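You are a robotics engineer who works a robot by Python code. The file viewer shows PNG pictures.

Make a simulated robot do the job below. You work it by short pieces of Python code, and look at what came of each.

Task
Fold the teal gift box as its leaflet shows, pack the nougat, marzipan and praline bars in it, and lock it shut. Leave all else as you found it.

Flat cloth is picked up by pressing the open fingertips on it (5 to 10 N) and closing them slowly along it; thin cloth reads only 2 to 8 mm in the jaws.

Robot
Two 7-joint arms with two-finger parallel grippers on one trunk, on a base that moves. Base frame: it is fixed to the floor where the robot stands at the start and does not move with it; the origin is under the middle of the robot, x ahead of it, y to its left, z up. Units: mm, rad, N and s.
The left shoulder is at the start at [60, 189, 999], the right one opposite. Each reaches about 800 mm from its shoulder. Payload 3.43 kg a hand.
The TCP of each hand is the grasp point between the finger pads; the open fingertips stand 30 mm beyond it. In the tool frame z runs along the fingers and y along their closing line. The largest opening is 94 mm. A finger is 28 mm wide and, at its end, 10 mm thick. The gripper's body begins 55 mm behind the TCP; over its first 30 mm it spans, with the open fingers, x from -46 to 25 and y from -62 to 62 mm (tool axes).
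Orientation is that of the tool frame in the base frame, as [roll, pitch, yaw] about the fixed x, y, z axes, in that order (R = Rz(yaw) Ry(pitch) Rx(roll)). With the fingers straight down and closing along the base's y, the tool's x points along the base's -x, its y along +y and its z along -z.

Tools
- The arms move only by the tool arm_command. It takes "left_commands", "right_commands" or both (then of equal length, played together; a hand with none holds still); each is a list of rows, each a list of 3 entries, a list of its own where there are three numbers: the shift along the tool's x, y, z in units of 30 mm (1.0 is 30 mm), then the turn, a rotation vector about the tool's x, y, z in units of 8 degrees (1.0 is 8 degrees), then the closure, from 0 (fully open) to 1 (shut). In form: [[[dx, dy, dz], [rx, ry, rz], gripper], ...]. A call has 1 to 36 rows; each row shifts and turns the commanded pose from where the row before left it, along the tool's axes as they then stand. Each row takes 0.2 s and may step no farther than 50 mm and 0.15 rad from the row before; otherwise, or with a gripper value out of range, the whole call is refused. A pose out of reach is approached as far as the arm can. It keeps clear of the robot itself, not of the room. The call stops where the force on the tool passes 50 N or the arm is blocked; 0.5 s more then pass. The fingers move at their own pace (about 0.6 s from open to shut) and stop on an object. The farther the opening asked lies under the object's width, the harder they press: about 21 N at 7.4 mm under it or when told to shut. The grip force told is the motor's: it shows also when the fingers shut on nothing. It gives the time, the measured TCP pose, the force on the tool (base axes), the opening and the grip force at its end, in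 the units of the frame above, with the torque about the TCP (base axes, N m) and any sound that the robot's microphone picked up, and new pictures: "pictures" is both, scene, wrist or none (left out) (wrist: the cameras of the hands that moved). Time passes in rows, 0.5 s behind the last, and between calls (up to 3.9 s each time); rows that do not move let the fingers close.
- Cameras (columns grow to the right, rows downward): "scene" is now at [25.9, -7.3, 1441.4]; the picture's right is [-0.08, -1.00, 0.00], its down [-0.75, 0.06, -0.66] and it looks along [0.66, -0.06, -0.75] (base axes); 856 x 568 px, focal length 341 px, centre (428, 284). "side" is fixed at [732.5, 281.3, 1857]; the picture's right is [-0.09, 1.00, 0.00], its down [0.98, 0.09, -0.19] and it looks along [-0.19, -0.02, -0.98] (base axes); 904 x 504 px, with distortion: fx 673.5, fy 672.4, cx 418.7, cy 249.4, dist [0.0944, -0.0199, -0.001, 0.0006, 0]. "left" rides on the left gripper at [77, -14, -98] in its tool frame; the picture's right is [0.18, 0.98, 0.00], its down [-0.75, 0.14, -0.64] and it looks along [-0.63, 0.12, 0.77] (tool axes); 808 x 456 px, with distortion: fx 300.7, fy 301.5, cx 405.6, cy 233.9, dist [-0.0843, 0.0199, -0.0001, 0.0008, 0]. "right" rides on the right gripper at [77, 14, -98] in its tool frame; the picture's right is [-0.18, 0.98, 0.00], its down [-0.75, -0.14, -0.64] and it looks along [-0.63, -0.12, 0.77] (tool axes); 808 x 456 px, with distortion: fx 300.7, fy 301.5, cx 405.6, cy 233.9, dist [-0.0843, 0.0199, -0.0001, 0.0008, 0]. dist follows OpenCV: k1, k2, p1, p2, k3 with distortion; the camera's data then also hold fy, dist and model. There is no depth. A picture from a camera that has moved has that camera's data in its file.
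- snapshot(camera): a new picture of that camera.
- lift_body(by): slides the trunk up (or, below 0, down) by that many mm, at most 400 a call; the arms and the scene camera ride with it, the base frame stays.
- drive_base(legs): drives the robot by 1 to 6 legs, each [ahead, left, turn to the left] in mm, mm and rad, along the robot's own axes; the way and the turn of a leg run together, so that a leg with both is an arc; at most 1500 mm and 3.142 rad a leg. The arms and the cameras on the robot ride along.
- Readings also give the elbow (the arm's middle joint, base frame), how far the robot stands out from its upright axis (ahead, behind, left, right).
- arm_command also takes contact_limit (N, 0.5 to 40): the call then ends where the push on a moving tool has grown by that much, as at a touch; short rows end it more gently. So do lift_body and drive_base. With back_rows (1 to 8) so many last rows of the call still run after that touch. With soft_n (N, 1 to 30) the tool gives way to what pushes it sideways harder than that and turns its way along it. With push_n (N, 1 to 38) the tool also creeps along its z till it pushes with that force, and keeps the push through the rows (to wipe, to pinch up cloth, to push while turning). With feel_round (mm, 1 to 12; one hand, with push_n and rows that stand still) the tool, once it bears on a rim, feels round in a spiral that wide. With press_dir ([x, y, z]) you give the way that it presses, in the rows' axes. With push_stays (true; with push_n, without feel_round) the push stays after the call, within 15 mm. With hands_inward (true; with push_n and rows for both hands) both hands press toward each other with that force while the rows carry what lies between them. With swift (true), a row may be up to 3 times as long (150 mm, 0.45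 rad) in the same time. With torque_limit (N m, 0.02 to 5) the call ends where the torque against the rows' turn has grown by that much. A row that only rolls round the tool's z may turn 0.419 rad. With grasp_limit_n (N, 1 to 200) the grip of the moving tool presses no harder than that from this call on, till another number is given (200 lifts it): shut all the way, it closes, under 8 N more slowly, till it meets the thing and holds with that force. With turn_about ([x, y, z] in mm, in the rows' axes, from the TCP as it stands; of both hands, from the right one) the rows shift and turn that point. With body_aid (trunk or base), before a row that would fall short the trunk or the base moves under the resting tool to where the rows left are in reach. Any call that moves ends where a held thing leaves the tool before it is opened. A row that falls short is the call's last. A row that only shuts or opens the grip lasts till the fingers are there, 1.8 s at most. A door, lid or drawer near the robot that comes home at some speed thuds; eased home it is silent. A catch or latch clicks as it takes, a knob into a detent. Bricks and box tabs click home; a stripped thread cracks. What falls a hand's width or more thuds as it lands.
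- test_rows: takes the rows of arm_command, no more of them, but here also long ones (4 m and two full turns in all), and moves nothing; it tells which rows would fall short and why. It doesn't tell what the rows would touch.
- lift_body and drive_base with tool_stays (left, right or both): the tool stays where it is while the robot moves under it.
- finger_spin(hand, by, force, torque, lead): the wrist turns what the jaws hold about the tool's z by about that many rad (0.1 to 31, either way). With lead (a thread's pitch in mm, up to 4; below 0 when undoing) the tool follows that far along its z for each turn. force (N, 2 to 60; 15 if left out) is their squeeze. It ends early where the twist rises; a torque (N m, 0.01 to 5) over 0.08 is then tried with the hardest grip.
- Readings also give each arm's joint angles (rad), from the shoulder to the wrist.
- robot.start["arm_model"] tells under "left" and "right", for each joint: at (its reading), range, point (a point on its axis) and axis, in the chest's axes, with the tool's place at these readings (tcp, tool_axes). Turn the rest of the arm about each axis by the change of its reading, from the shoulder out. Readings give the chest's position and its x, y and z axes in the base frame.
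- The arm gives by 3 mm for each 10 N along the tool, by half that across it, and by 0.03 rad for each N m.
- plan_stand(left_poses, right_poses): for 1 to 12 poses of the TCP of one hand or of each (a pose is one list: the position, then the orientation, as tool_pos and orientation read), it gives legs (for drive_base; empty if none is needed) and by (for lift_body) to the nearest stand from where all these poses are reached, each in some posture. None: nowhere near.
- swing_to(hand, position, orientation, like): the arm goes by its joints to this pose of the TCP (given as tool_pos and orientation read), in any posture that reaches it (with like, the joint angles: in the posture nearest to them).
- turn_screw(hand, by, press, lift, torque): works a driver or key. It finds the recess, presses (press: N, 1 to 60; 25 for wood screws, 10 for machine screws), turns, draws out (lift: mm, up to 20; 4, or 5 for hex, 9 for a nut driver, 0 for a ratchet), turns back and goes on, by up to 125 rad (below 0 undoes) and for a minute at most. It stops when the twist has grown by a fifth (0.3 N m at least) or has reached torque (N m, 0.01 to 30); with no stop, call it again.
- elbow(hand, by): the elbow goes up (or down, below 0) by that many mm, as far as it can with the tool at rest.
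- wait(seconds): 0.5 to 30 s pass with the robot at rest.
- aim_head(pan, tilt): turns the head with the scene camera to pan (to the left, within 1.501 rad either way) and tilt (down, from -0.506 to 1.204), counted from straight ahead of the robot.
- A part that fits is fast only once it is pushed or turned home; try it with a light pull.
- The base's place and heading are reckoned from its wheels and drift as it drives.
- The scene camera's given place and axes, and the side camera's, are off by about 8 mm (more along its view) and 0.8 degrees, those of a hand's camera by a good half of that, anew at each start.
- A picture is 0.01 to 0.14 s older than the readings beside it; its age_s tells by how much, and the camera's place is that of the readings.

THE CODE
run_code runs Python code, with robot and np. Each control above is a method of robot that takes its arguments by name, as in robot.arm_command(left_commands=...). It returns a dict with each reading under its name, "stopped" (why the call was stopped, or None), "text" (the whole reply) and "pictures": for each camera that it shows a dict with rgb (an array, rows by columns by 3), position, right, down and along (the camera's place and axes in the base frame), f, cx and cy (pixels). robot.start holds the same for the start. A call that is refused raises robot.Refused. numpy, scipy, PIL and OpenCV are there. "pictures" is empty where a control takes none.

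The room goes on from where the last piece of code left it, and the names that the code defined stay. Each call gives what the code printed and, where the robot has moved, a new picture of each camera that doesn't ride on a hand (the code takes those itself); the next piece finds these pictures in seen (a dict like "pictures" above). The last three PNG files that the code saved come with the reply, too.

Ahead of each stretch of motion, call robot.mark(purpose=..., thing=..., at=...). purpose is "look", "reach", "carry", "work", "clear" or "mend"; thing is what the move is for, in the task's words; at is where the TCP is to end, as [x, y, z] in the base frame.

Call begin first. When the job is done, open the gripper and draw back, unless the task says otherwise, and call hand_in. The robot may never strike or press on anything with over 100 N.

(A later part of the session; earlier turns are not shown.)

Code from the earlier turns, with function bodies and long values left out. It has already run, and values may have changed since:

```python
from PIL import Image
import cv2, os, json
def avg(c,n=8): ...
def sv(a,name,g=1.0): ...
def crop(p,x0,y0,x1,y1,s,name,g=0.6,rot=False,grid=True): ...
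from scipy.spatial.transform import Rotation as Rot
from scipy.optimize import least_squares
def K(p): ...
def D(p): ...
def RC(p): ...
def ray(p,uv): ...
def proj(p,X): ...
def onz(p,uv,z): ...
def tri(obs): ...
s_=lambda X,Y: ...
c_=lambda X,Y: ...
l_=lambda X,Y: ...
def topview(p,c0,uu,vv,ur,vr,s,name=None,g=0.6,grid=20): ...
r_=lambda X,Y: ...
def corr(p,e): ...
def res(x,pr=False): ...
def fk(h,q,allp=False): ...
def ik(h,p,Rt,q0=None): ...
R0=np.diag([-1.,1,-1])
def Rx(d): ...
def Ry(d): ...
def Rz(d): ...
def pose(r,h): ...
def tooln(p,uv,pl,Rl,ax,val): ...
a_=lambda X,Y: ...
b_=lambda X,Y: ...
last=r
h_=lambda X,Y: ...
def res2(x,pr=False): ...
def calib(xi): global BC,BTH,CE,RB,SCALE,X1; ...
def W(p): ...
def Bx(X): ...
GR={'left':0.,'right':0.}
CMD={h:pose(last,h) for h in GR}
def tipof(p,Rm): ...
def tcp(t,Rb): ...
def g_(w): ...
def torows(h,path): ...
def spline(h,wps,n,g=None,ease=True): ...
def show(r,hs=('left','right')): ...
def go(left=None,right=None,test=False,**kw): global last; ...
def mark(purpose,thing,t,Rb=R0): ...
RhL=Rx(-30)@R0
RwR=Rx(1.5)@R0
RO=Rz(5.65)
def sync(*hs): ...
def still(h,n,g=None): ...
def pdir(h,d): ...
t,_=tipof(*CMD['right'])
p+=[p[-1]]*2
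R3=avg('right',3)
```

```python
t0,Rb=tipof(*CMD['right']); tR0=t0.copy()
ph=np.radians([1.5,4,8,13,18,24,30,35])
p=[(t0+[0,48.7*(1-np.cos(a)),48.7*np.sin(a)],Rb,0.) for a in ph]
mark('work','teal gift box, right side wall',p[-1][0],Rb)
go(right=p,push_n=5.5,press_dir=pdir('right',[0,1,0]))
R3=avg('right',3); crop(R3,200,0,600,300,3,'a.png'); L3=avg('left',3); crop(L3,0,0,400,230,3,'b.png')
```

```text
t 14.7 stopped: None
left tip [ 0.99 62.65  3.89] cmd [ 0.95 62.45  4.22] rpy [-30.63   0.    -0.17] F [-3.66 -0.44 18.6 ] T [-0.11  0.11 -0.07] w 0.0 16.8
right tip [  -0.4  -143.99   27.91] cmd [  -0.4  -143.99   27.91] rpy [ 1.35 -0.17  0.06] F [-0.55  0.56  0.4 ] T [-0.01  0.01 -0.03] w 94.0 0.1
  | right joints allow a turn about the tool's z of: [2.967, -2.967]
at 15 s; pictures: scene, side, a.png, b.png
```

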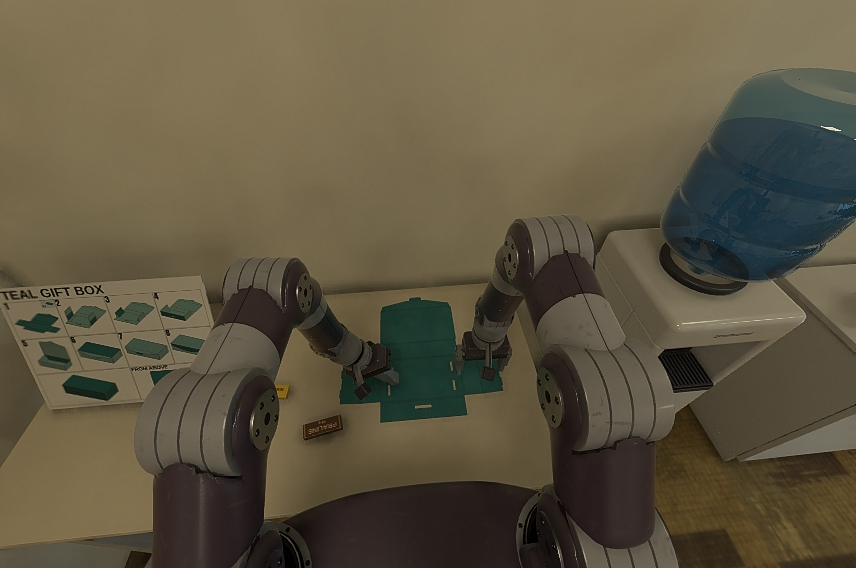

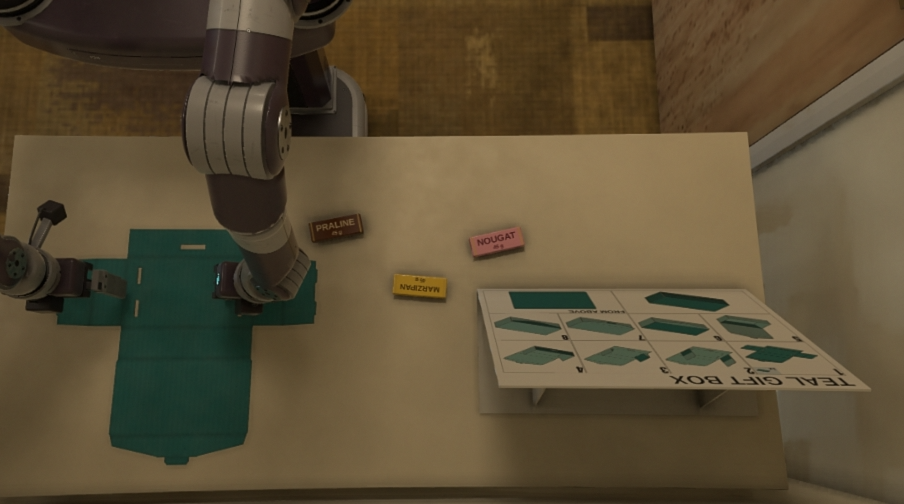

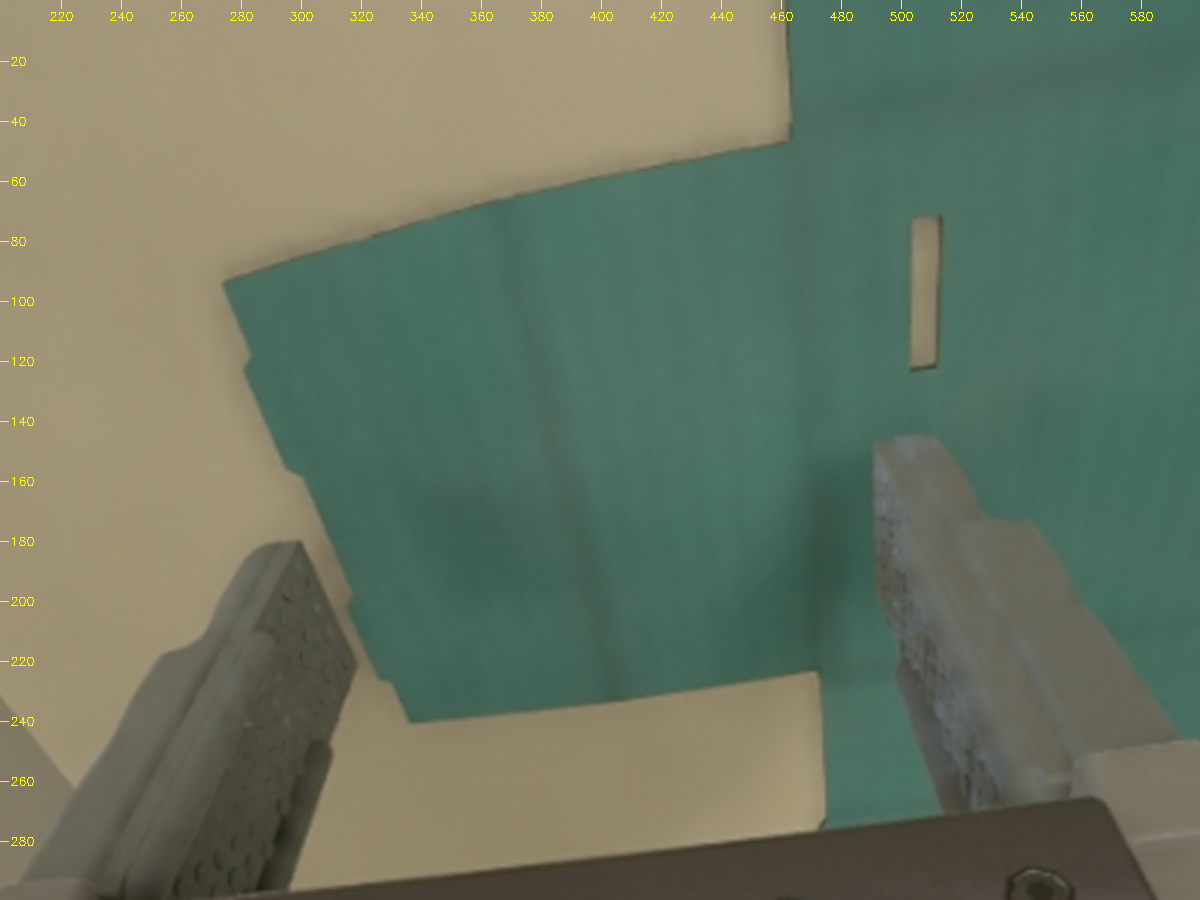

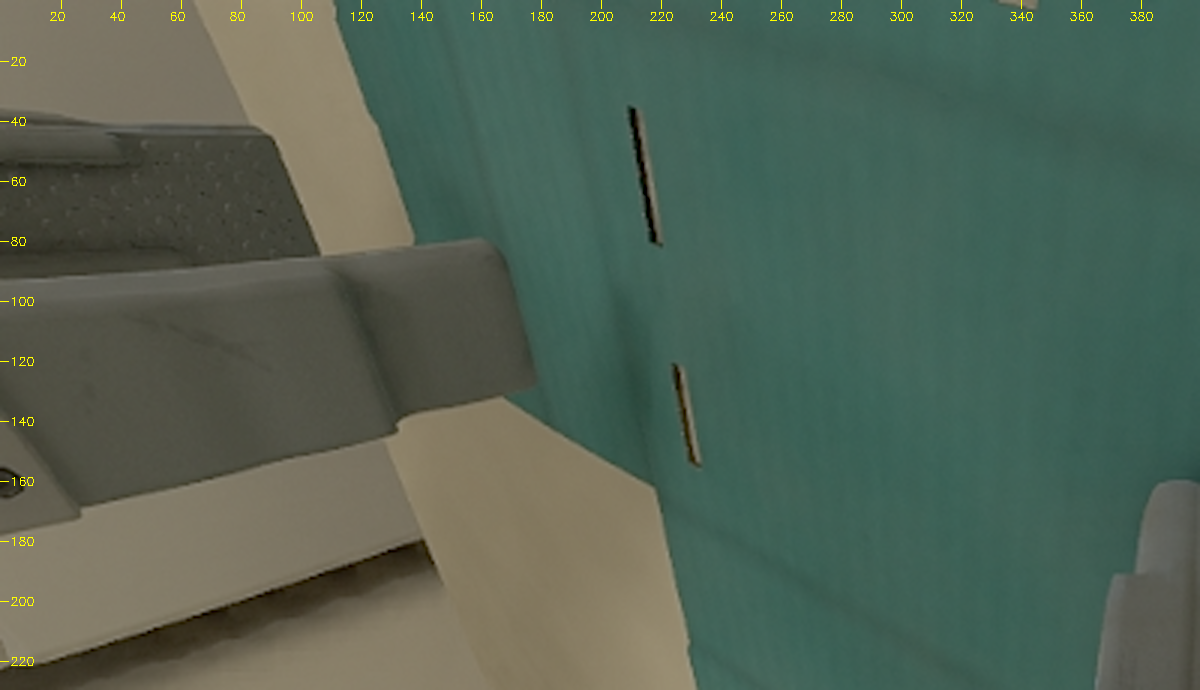

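```python
k_=0.9926
HU,HV=55.5,100.2; WT=147.8; WE=196.5; FE=101.5; BT=104.2; LE=217.9; FLE=248.6; TE=260.1
PAN={'base':(None,None,[(-HU,-HV),(-HU,HV),(HU,HV),(HU,-HV)]),
'front':('base',((-HU,0),(0,1)),[(-HU,-100.5),(-FE,-100.5),(-FE,100.5),(-HU,100.5)]),
'back':('base',((HU,0),(0,-1)),[(HU,-100.5),(BT,-100.5),(BT,100.5),(HU,100.5)]),
'lid':('back',((BT,0),(0,-1)),[(BT,-100.5),(107,-102.3),(214.8,-102.3),(LE,-100.5),(LE,100.5),(214.8,102.3),(107,102.3),(BT,100.5)]),
'flap':('lid',((LE,0),(0,-1)),[(LE,-100.5),(232,-97),(FLE,-29),(FLE,29),(232,97),(LE,100.5)]),
'tongue':('flap',((FLE,0),(0,-1)),[(FLE,-17.4),(256,-17.4),(TE,-13.5),(TE,13.5),(256,17.4),(FLE,17.4)])}
for n,s in (('R',-1),('L',1)):
    PAN['o'+n]=('base',((0,s*HV),(s,0)),[(-53.2,s*HV),(-53.2,s*WT),(53.2,s*WT),(53.2,s*HV)])
    PAN['i'+n]=('o'+n,((0,s*WT),(s,0)),[(-53.2,s*WT),(-50,s*WE),(-37.5,s*WE),(-36,s*199.2),(-16,s*199.2),(-14.3,s*WE),(14.3,s*WE),(16,s*199.2),(36,s*199.2),(37.5,s*WE),(50,s*WE),(53.2,s*WT)])
SLOTS=[('base',[(a*13,b*77.1),(a*38.7,b*77.1),(a*38.7,b*82.4),(a*13,b*82.4)]) for a in(1,-1) for b in (1,-1)]+[('front',[(-68.8,-19.4),(-76.5,-19.4),(-76.5,19.4),(-68.8,19.4)])]
ST=dict(u=0.,v=0.,yaw=0.,z=0.,**{k:0. for k in PAN if k!='base'})
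def bp(pan,uv,st=None,z=1.5):
    st=st or ST; X=np.array([uv[0],uv[1],z],float)
    while PAN[pan][0]:
        (pu,pv),(au,av)=PAN[pan][1]; c=np.array([pu,pv,0.75])
        X=c+Rot.from_rotvec(np.radians(st[pan])*np.array([au,av,0.])).apply(X-c); pan=PAN[pan][0]
    return Rz(st['yaw'])@X+[st['u'],st['v'],st['z']]
CN={'side':'S','scene':'SC','left':'L','right':'R'}
def cam(c,n=3):
    q=corr(avg(c,n),CE[CN[c]])
    if c=='side':
        Rd=Rz(-np.degrees(X1[31])); c1=X1[:3]; c0_=c1+[X1[29],X1[30],0]
        q['position']=c1+Rd@(q['position']-c0_)
        for k in ('right','down','along'): q[k]=Rd@q[k]
    return q
def pj(q,t): return proj(q,np.array([W(a) for a in np.atleast_2d(t)]))
def view(q,box,s,name,over=True,g=0.6,st=None,only=None):
    x0_,y0_,x1_,y1_=box; crop(q,x0_,y0_,x1_,y1_,s,name,g=g)
    if over:
        a=np.array(Image.open(name))
        for pan,poly in [(k,v[2]) for k,v in PAN.items()]+SLOTS:
            if only and pan not in only: continue
            Pp=np.array([bp(pan,uv,st) for uv in poly+poly[:1]]); Pd=np.concatenate([np.linspace(Pp[i],Pp[i+1],10) for i in range(len(Pp)-1)])
            c=(np.array([W(x) for x in Pd])-q['position'])@RC(q); ok=(c[:,2]>10)&(np.hypot(c[:,0],c[:,1])<1.9*c[:,2])
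            uv=(pj(q,Pd)-[x0_,y0_]+.5)*s-.5
            for i in range(len(uv)-1):
                if ok[i] and ok[i+1]: cv2.line(a,tuple((uv[i]*16).astype(int).tolist()),tuple((uv[i+1]*16).astype(int).tolist()),(255,60,60),1,cv2.LINE_AA,4)
        Image.fromarray(a).save(name)
    return lambda X,Y:((X+.5)/s-.5+x0_,(Y+.5)/s-.5+y0_)
def fit(obs,keys,commit=True):
    def f(x):
        st=dict(ST); st.update(zip(keys,x)); return np.concatenate([pj(q,bp(pan,uv,st))[0]-px for q,pan,uv,px in obs])
    s=least_squares(f,[ST[k] for k in keys]); print({k:round(float(v),2) for k,v in zip(keys,s.x)},'res',s.fun.round(1))
    if commit: ST.update(zip(keys,s.x))
qR=cam('right'); qL=cam('left'); qS=cam('side')
m=lambda X,Y:((X+.5)/3-.5+200,(Y+.5)/3-.5); ml=lambda X,Y:((X+.5)/3-.5,(Y+.5)/3-.5)
fit([(qR,'iR',(-50,-WE),m(222,283)),(qR,'iR',(50,-WE),m(410,722)),(qR,'base',(-53.2,-HV),m(790,142)),(qR,'base',(53.2,-HV),m(818,671)),(qR,'base',(-25.8,-79.8),m(926,292)),(qL,'base',(-25.8,-79.8),ml(644,175)),(qL,'base',(25.8,-79.8),ml(686,415))],['u','v','yaw','iR'])
view(qR,(200,0,600,300),3,'a.png'); view(qS,(45,215,330,480),4,'b.png')
```

```text
{'u': -0.15, 'v': -1.68, 'yaw': -0.01, 'iR': 0.81} res [-0.4  0.1 -0.3 -0.4 -0.  -1.8  1.1 -1.8 -2.3 -0.3  0.7  2.9  0.2  1.5]
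at 15 s; pictures: a.png, b.png
```

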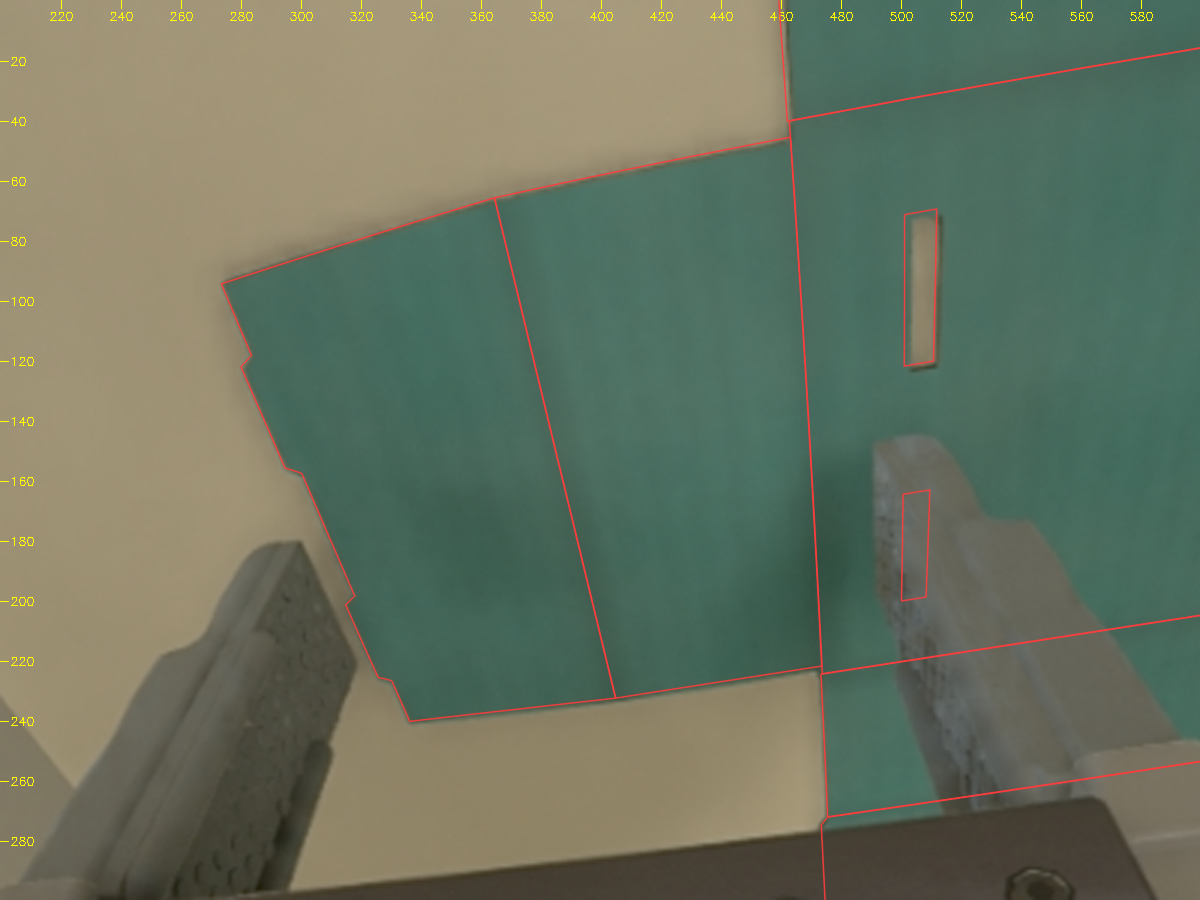

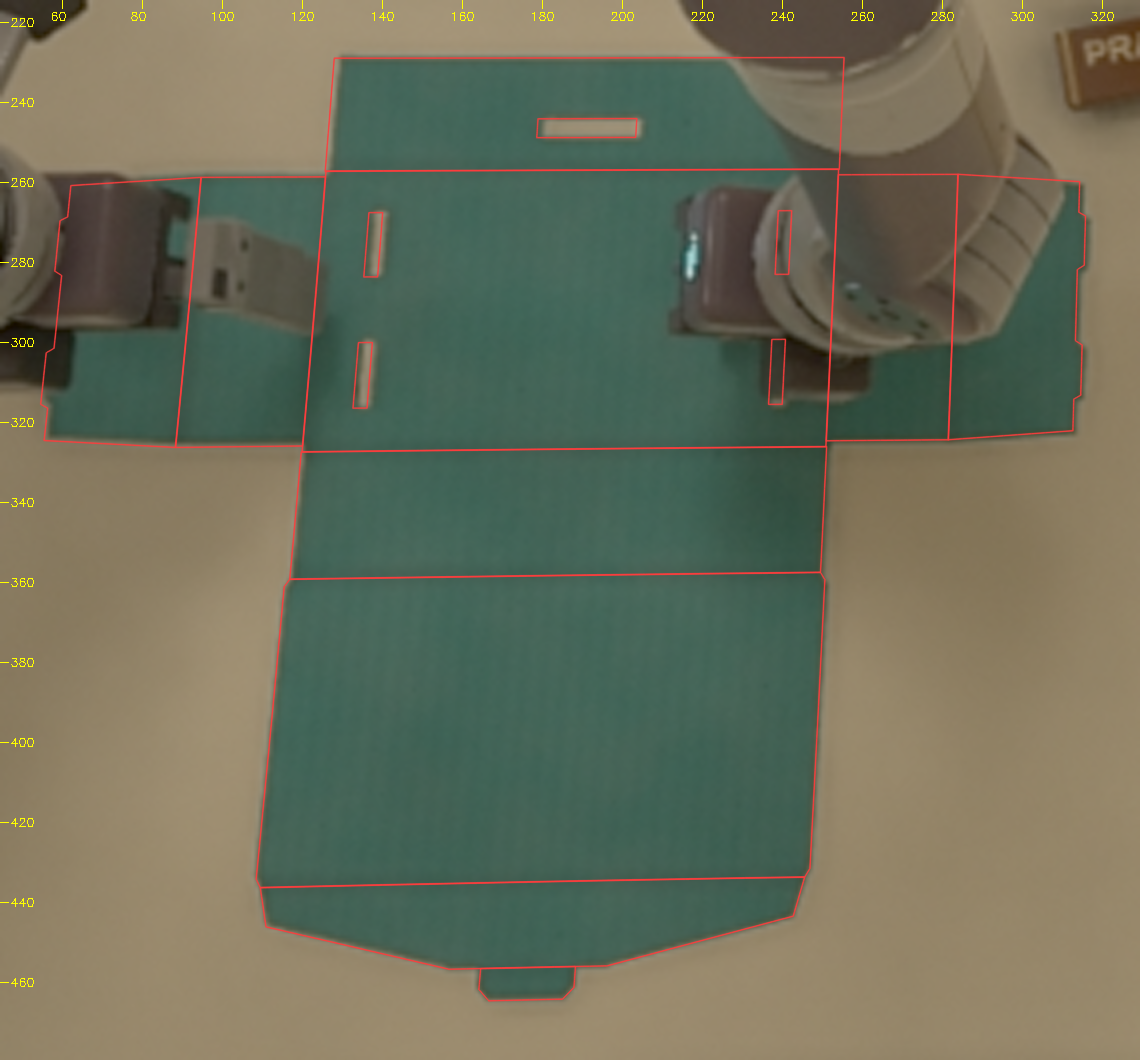

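```python
mark('mend','teal gift box, right side wall',[0.5,-149,1.4],RwR)
go(right=spline('right',[([0.3,-151,15],RwR),([0.3,-153.5,2.5],RwR)],4))
sync('right'); t,_=tipof(*CMD['right'])
p=still('right',1)+spline('right',[([0.5,-148.0,t[2]],Rx(1.6)@R0)],4,ease=False)
go(right=p,push_n=2.5,press_dir=pdir('right',[0,0,-1]),push_stays=True)
qR=cam('right'); view(qR,(240,130,400,270),6,'a.png',over=False)
```

```text
t 16.0 stopped: None
left tip [ 0.99 62.65  3.89] cmd [ 0.95 62.45  4.22] rpy [-30.63   0.    -0.17] F [-2.79  0.28 18.3 ] T [-0.14  0.09 -0.05] w 0.0 16.7
right tip [  -1.59 -152.83    2.91] cmd [   0.3 -153.5    2.5] rpy [ 1.52 -0.17 -0.  ] F [-0.25 -0.48  0.2 ] T [ 0.03 -0.02  0.  ] w 94.0 0.1
  | right joints allow a turn about the tool's z of: [3.142, -2.793]
t 17.4 stopped: None
left tip [ 1.03 62.68  3.81] cmd [ 0.95 62.45  4.22] rpy [-30.34  -0.06  -0.06] F [-1.69  3.28 17.9 ] T [-0.03  0.08 -0.03] w 0.0 16.7
right tip [   0.19 -149.32    1.21] cmd [   0.19 -149.32    1.21] rpy [ 1.29  0.   -0.23] F [-2.7  -7.97  2.  ] T [-0.39  0.08 -0.09] w 94.0 0.5
  | right joints allow a turn about the tool's z of: [3.142, -2.793]
at 17 s; pictures: scene, side, a.png
```

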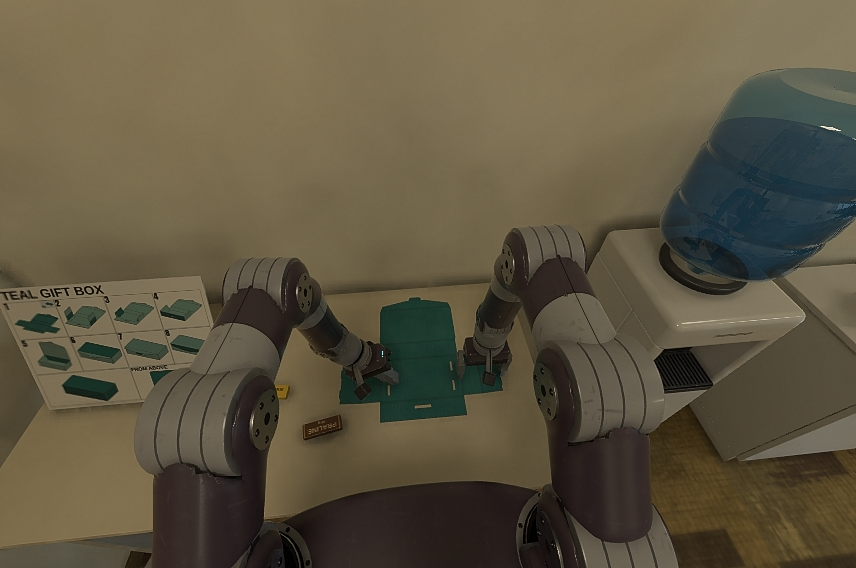

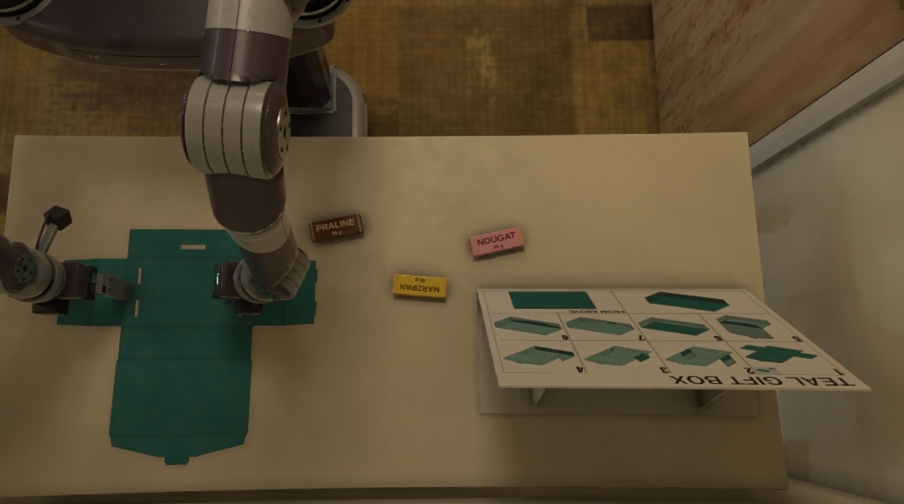

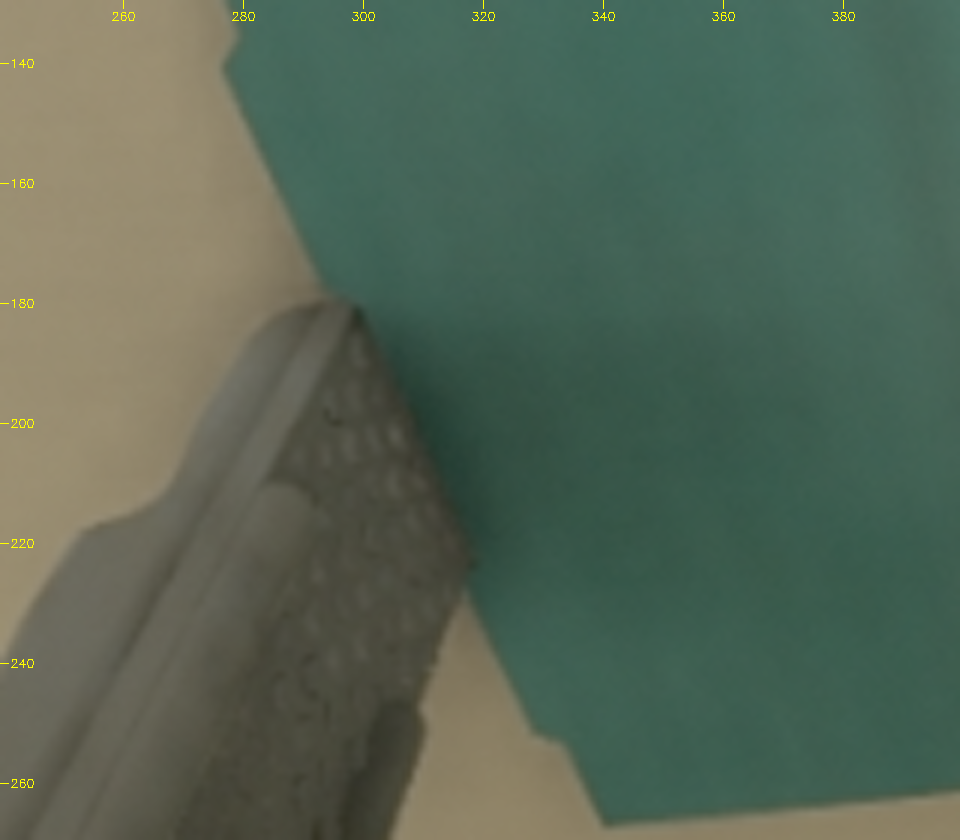

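```python
t0,Rb=tipof(*CMD['right']); tR0=t0.copy()
p=[(t0+[0,dv,dz],Rb,0.) for dv,dz in [(0.4,1),(0.6,3.5),(0.9,6.5)]]
mark('work','teal gift box, right side wall',p[-1][0],Rb)
go(right=p)
qR=cam('right'); view(qR,(200,0,600,300),3,'a.png'); qL=cam('left'); view(qL,(0,0,400,230),3,'b.png')
```

```text
t 18.3 stopped: None
left tip [ 1.54 64.18  3.88] cmd [ 0.95 62.45  4.22] rpy [-30.23   0.06  -0.  ] F [-2.78  4.4  19.2 ] T [-0.01  0.09  0.03] w 0.0 16.4
right tip [   2.42 -148.7     7.81] cmd [   0.19 -148.42    7.71] rpy [ 1.35 -0.11 -0.29] F [-0.36 -7.7   0.1 ] T [-0.28  0.03 -0.02] w 94.0 0.4
  | right joints allow a turn about the tool's z of: [3.142, -2.967]
at 18 s; pictures: scene, side, a.png, b.png
```

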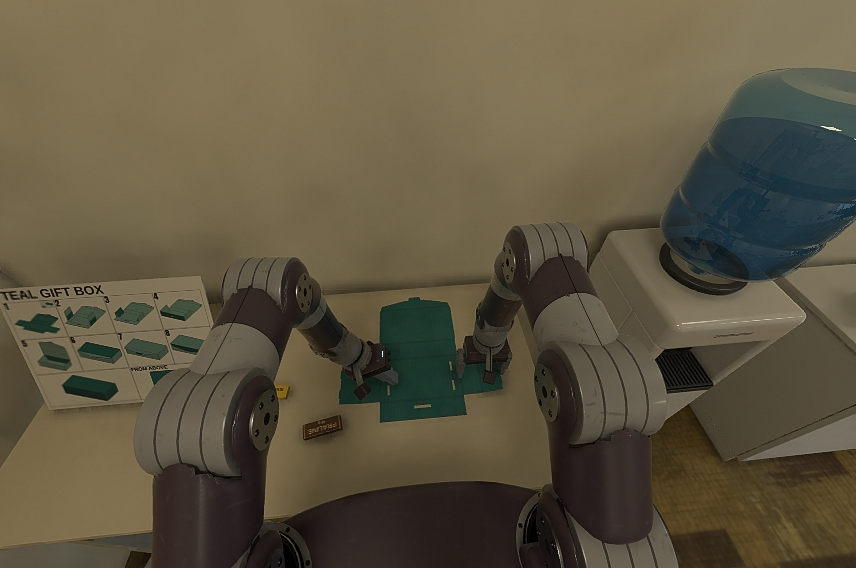

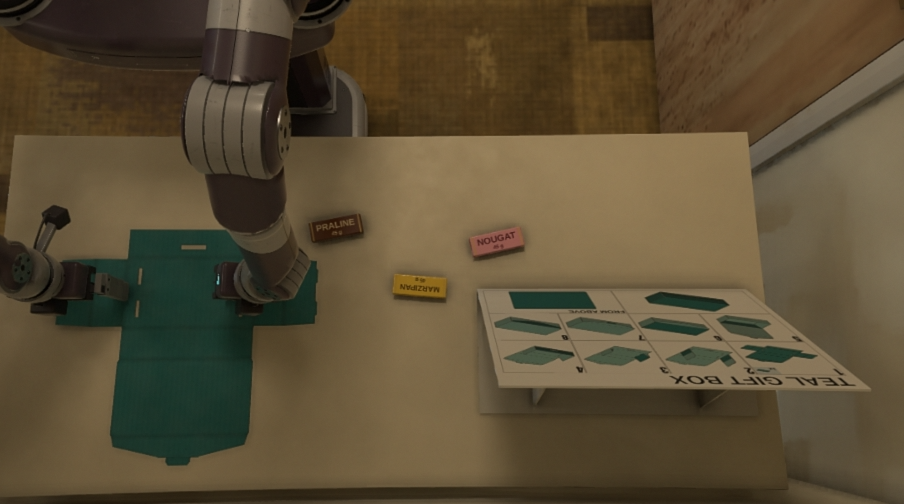

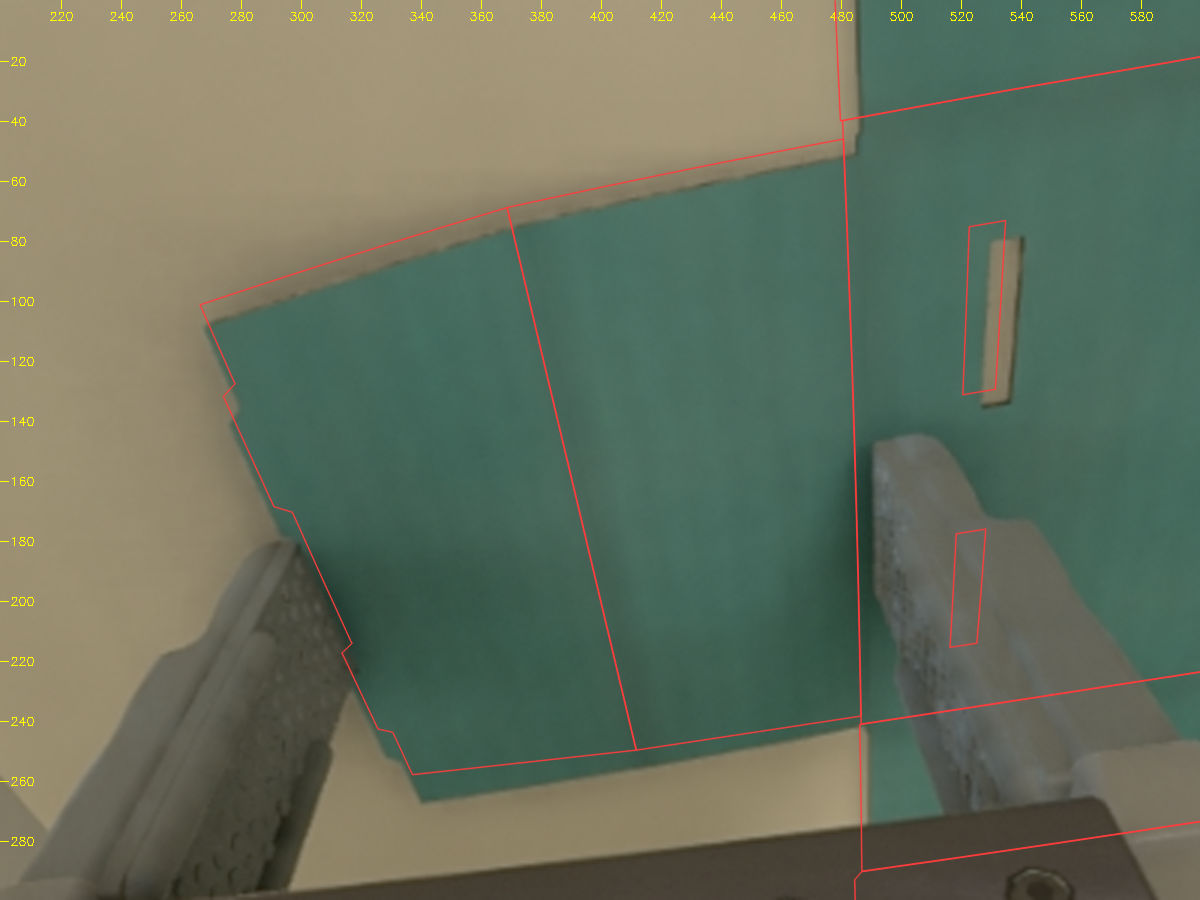

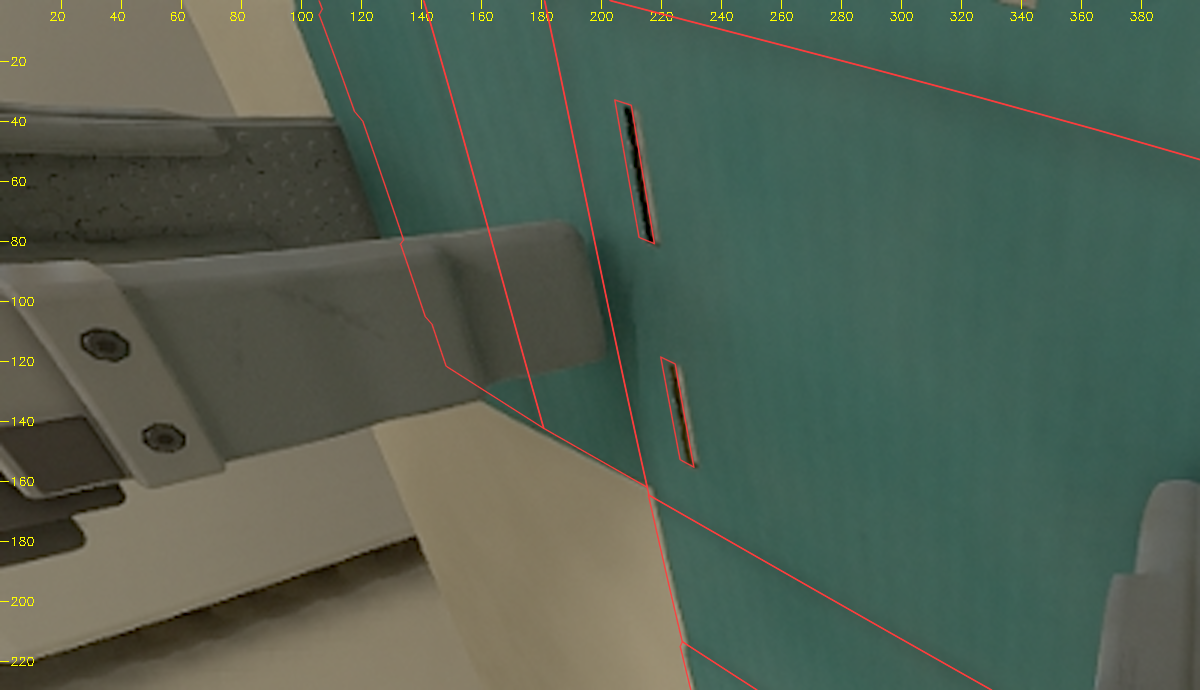

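```python
ph=np.radians([12,18,25,32,39,45])
p=[(tR0+[0,0.45+48.7*(1-np.cos(a)),48.7*np.sin(a)-1.2*np.sin(a)],Rb,0.) for a in ph]
mark('work','teal gift box, right side wall',p[-1][0],Rb)
go(right=p)
ST.update(u=0.5,v=0,iR=45)
qR=cam('right'); view(qR,(200,0,600,300),3,'a.png'); qL=cam('left'); view(qL,(0,0,400,230),3,'b.png')
```

```text
t 20.0 stopped: None
left tip [ 1.73 64.24  3.89] cmd [ 0.95 62.45  4.22] rpy [-30.29  -0.11  -0.  ] F [-1.91  2.   18.4 ] T [-0.04  0.08 -0.02] w 0.0 16.3
right tip [   1.91 -133.96   34.81] cmd [   0.19 -134.6    34.8 ] rpy [ 1.18 -0.17 -0.12] F [-1.42 -5.19  3.2 ] T [-0.3  -0.   -0.06] w 94.0 0.1
  | right joints allow a turn about the tool's z of: [2.967, -2.967]
at 20 s; pictures: scene, side, a.png, b.png
```

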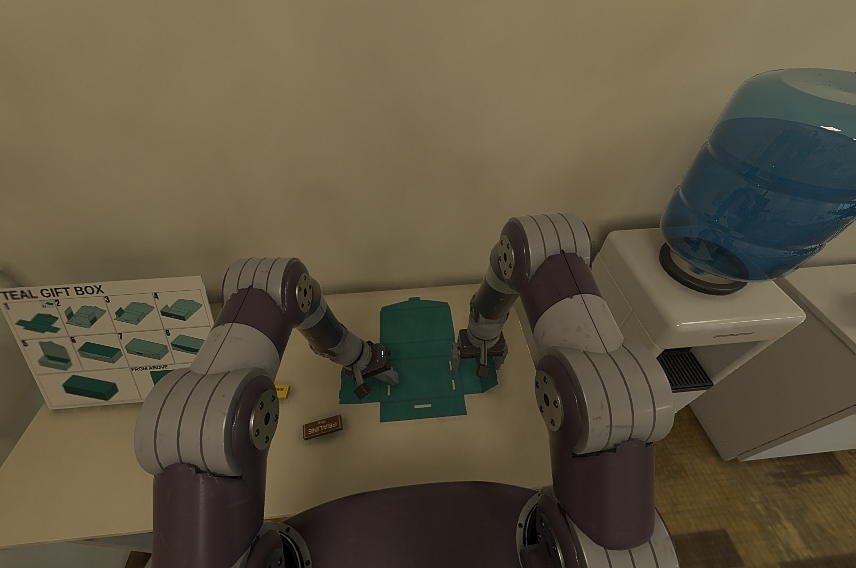

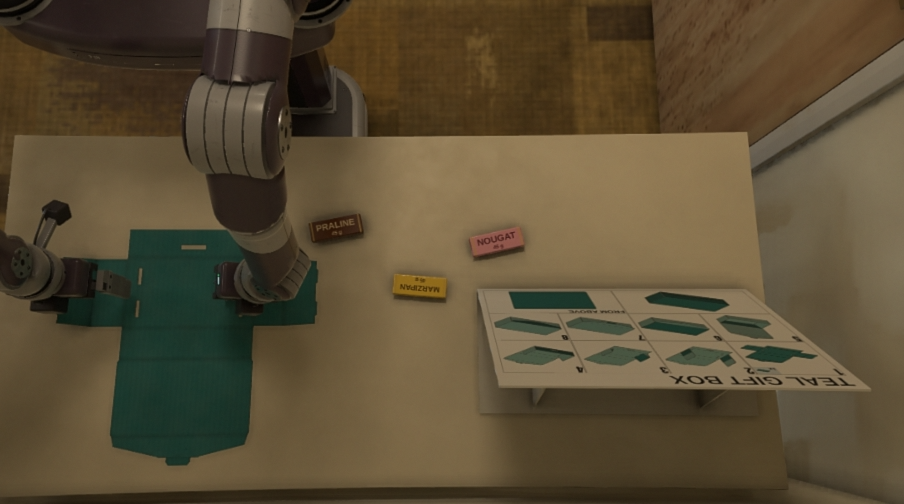

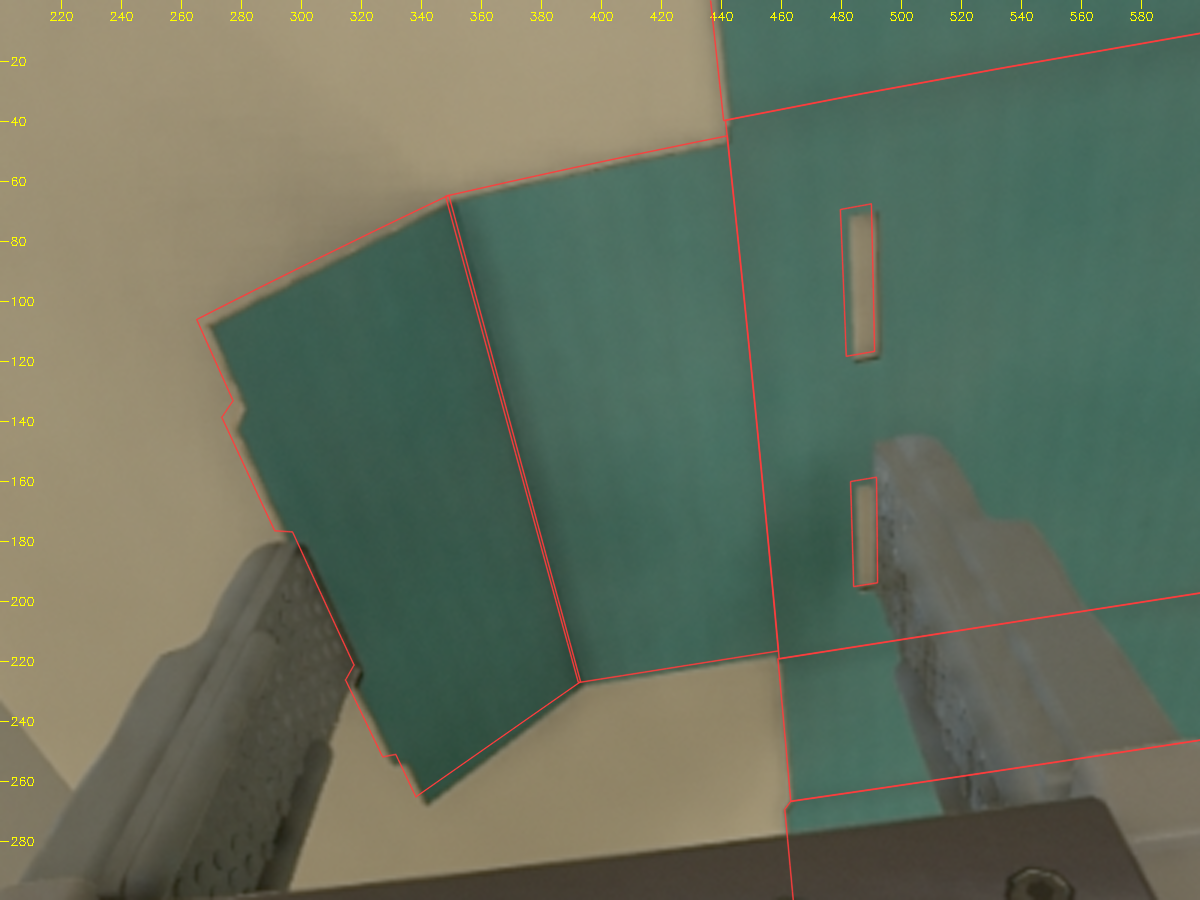

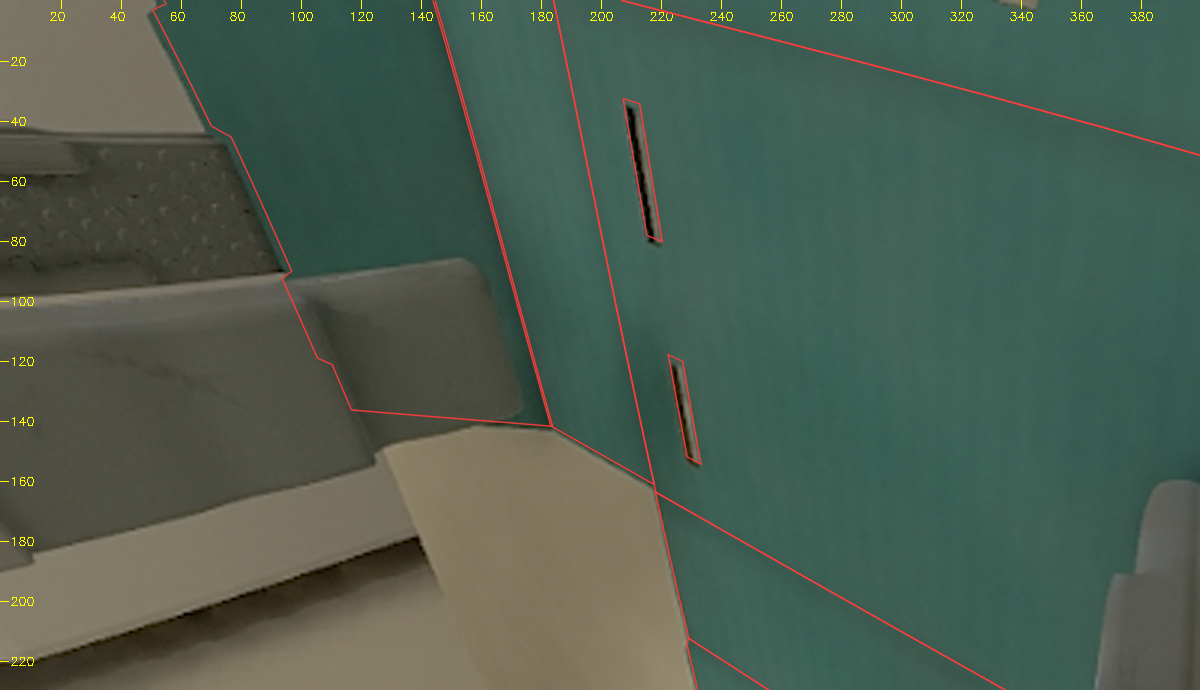

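```python
p=[]
for a,z in [(52,37.3),(59,40),(66,41),(73,40),(80,38)]:
    a=np.radians(a); p.append((tR0+[0,0.3+48.7*(1-np.cos(a)),z],Rb,0.))
mark('work','teal gift box, right side wall',p[-1][0],Rb)
go(right=p)
ST.update(u=1,v=0.3,iR=80)
qR=cam('right'); view(qR,(200,0,600,300),3,'a.png'); qL=cam('left'); view(qL,(0,0,400,230),3,'b.png')
```

```text
t 21.4 stopped: None
left tip [ 1.7  64.17  3.94] cmd [ 0.95 62.45  4.22] rpy [-30.46  -0.06  -0.  ] F [-2.7   2.18 19.  ] T [-0.09  0.11 -0.03] w 0.0 16.4
right tip [   1.51 -107.01   38.81] cmd [   0.19 -108.77   39.21] rpy [ 1.52 -0.11 -0.  ] F [ 0.94 -0.7   0.2 ] T [-0.07  0.01 -0.01] w 94.0 0.0
  | right joints allow a turn about the tool's z of: [2.967, -2.967]
at 21 s; pictures: scene, side, a.png, b.png
```

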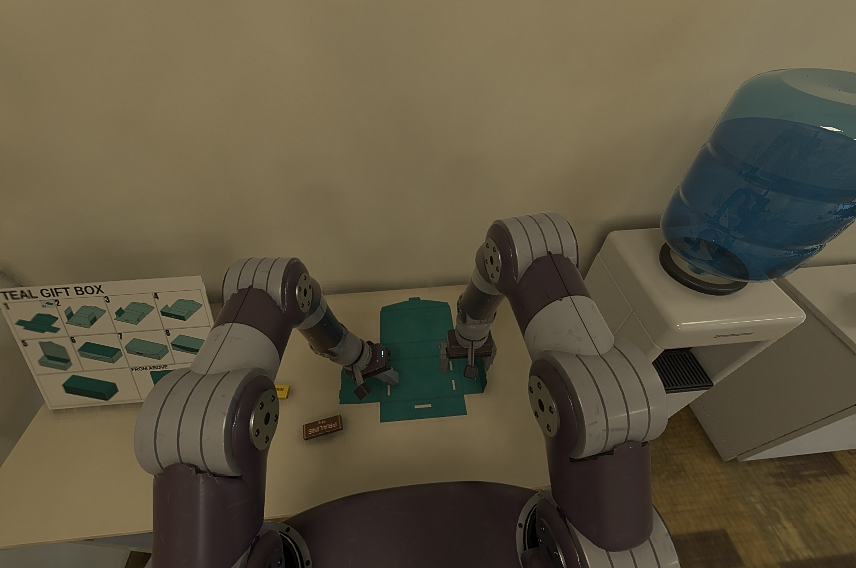

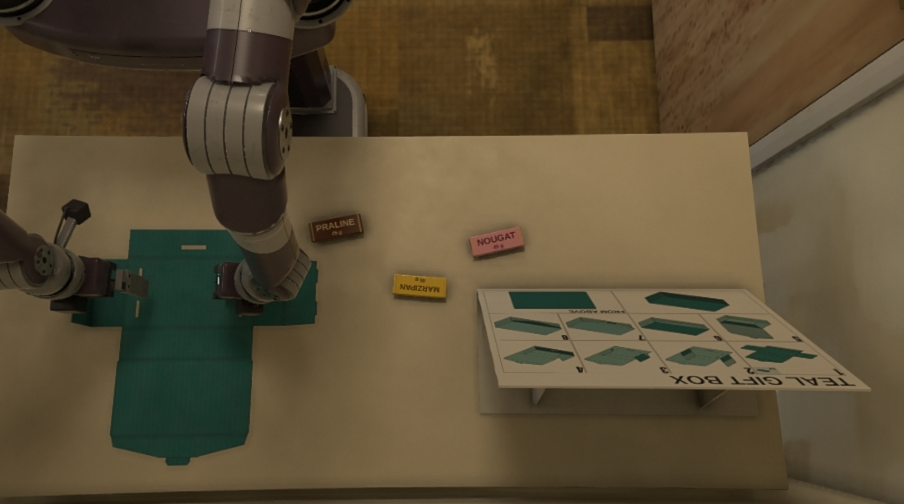

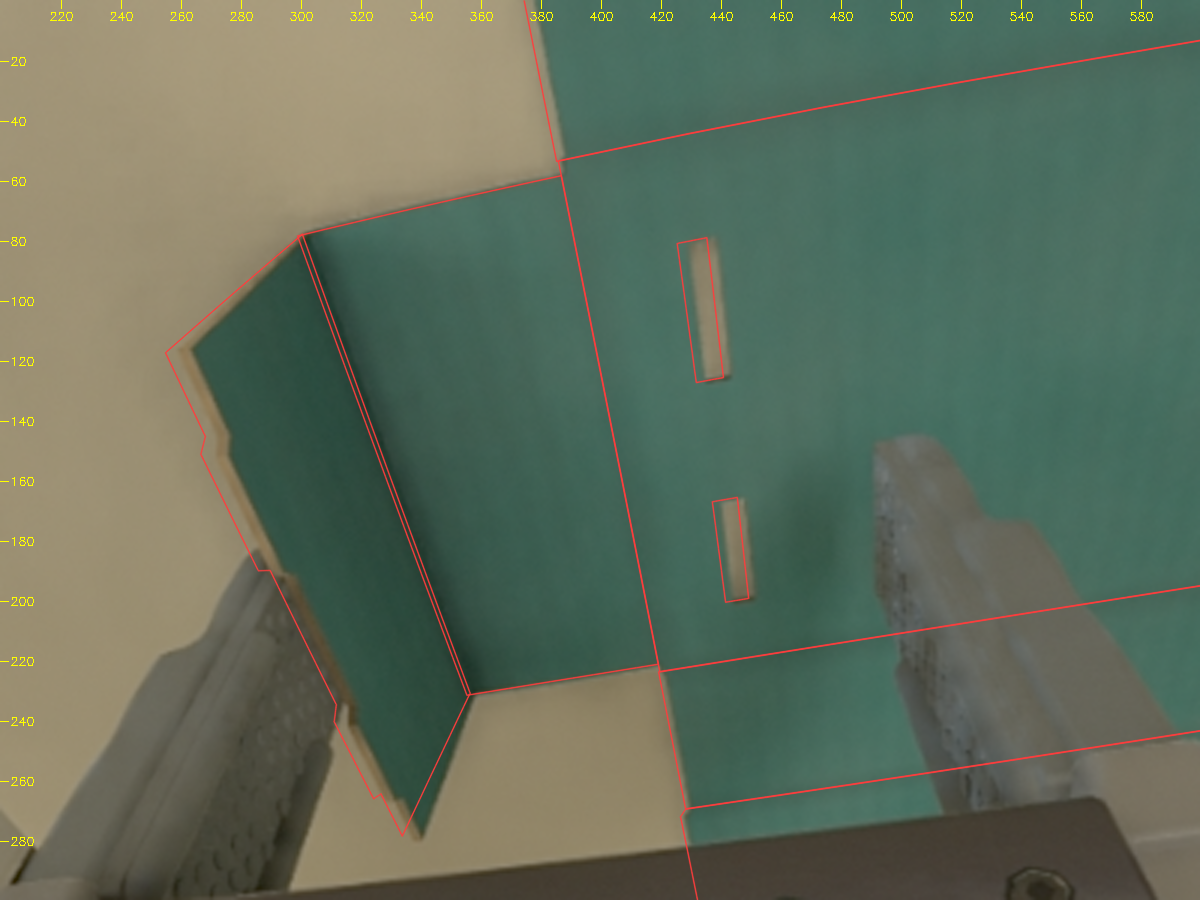

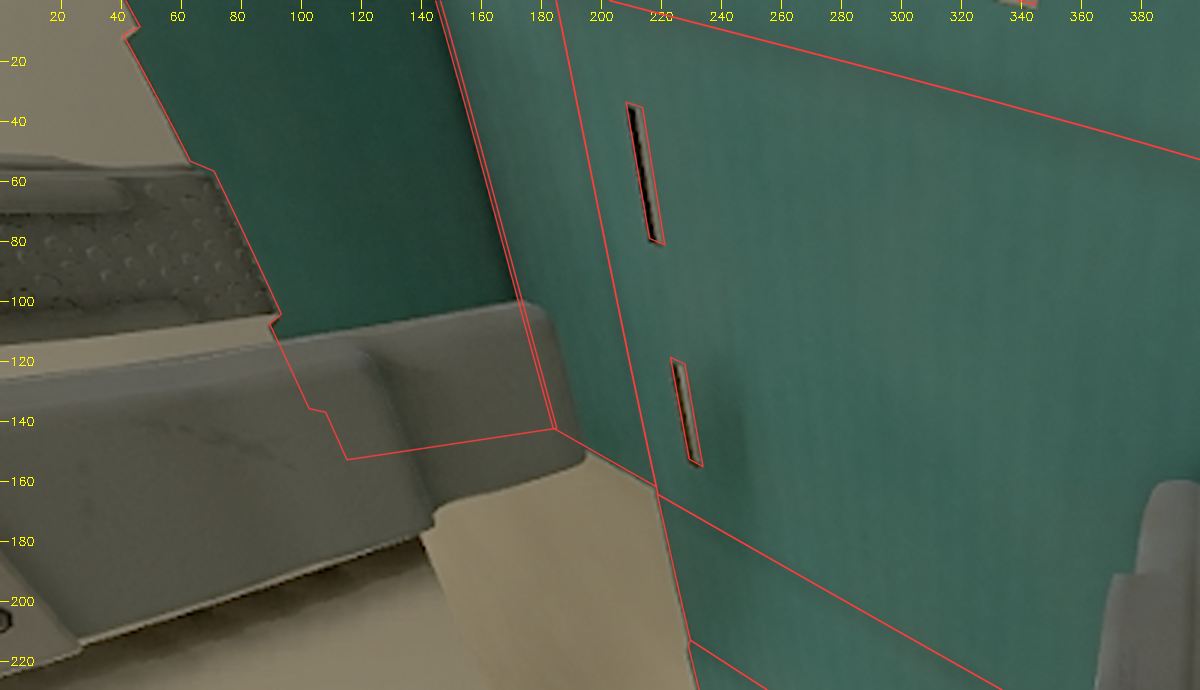

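```python
def e_(a): a=np.radians(a); return np.array([-np.cos(a),np.sin(a)])
def n_(a): a=np.radians(a); return np.array([-np.sin(a),-np.cos(a)])
def padedge(th,ph,s=37.):
    ps=th+ph; rid=np.array([0,1.])+47.6*e_(th)
    if ps<=180: return rid+s*e_(ps)+1.0*n_(ps)
    c=rid+(s-6.5)*e_(ps)+4.0*n_(ps); return c+[6.5,-3]
def wingpath(sd,lst,u=1.0):
    out=[]
    for th,ph,s,w in lst:
        pw,pz=padedge(th,ph,s); out.append((np.array([u,ST['v']+sd*(HV-pw-w/2),pz+w/2*0.026]),Rx(-sd*1.5)@R0,g_(w)))
    return out
sync('right')
p=wingpath(-1,[(0,92,37,86),(10,98,37,72),(23,100,37,58),(37,100,37.5,44),(52,100,38,30),(67,100,38,30),(81,100,38,30),(94,100,38,30),(105,101,38,30),(113,103,38,30)])
for a in p: print(a[0])
go(right=p,test=True)
mark('work','teal gift box, right side wall',p[-1][0],Rb)
go(right=p)
ST.update(oR=113,iR=103)
qR=cam('right'); view(qR,(150,0,650,320),3,'a.png'); qL=cam('left'); view(qL,(0,0,500,300),3,'b.png')
```

```text
[   1.   -104.21   39.13]
[   1.   -100.29   45.7 ]
[  1.   -95.4   51.93]
[  1.   -89.17  56.52]
[  1.   -81.12  57.62]
[  1.   -66.7   54.73]
[  1.   -54.28  48.85]
[  1.   -43.55  42.13]
[  1.   -36.01  34.15]
[  1.   -31.97  26.93]
every row is in reach
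t 23.8 stopped: None
left tip [ 1.72 64.13  3.96] cmd [ 0.95 62.45  4.22] rpy [-30.52   0.06  -0.12] F [-2.6   1.16 18.2 ] T [-0.11  0.07  0.  ] w 0.0 16.5
right tip [  2.13 -31.25  26.21] cmd [  1.   -31.97  26.93] rpy [ 1.47  0.17 -0.17] F [-0.94  0.7   0.  ] T [-0.   -0.01  0.  ] w 29.5 0.1
  | right joints allow a turn about the tool's z of: [2.793, -3.142]
at 24 s; pictures: scene, side, a.png, b.png
```

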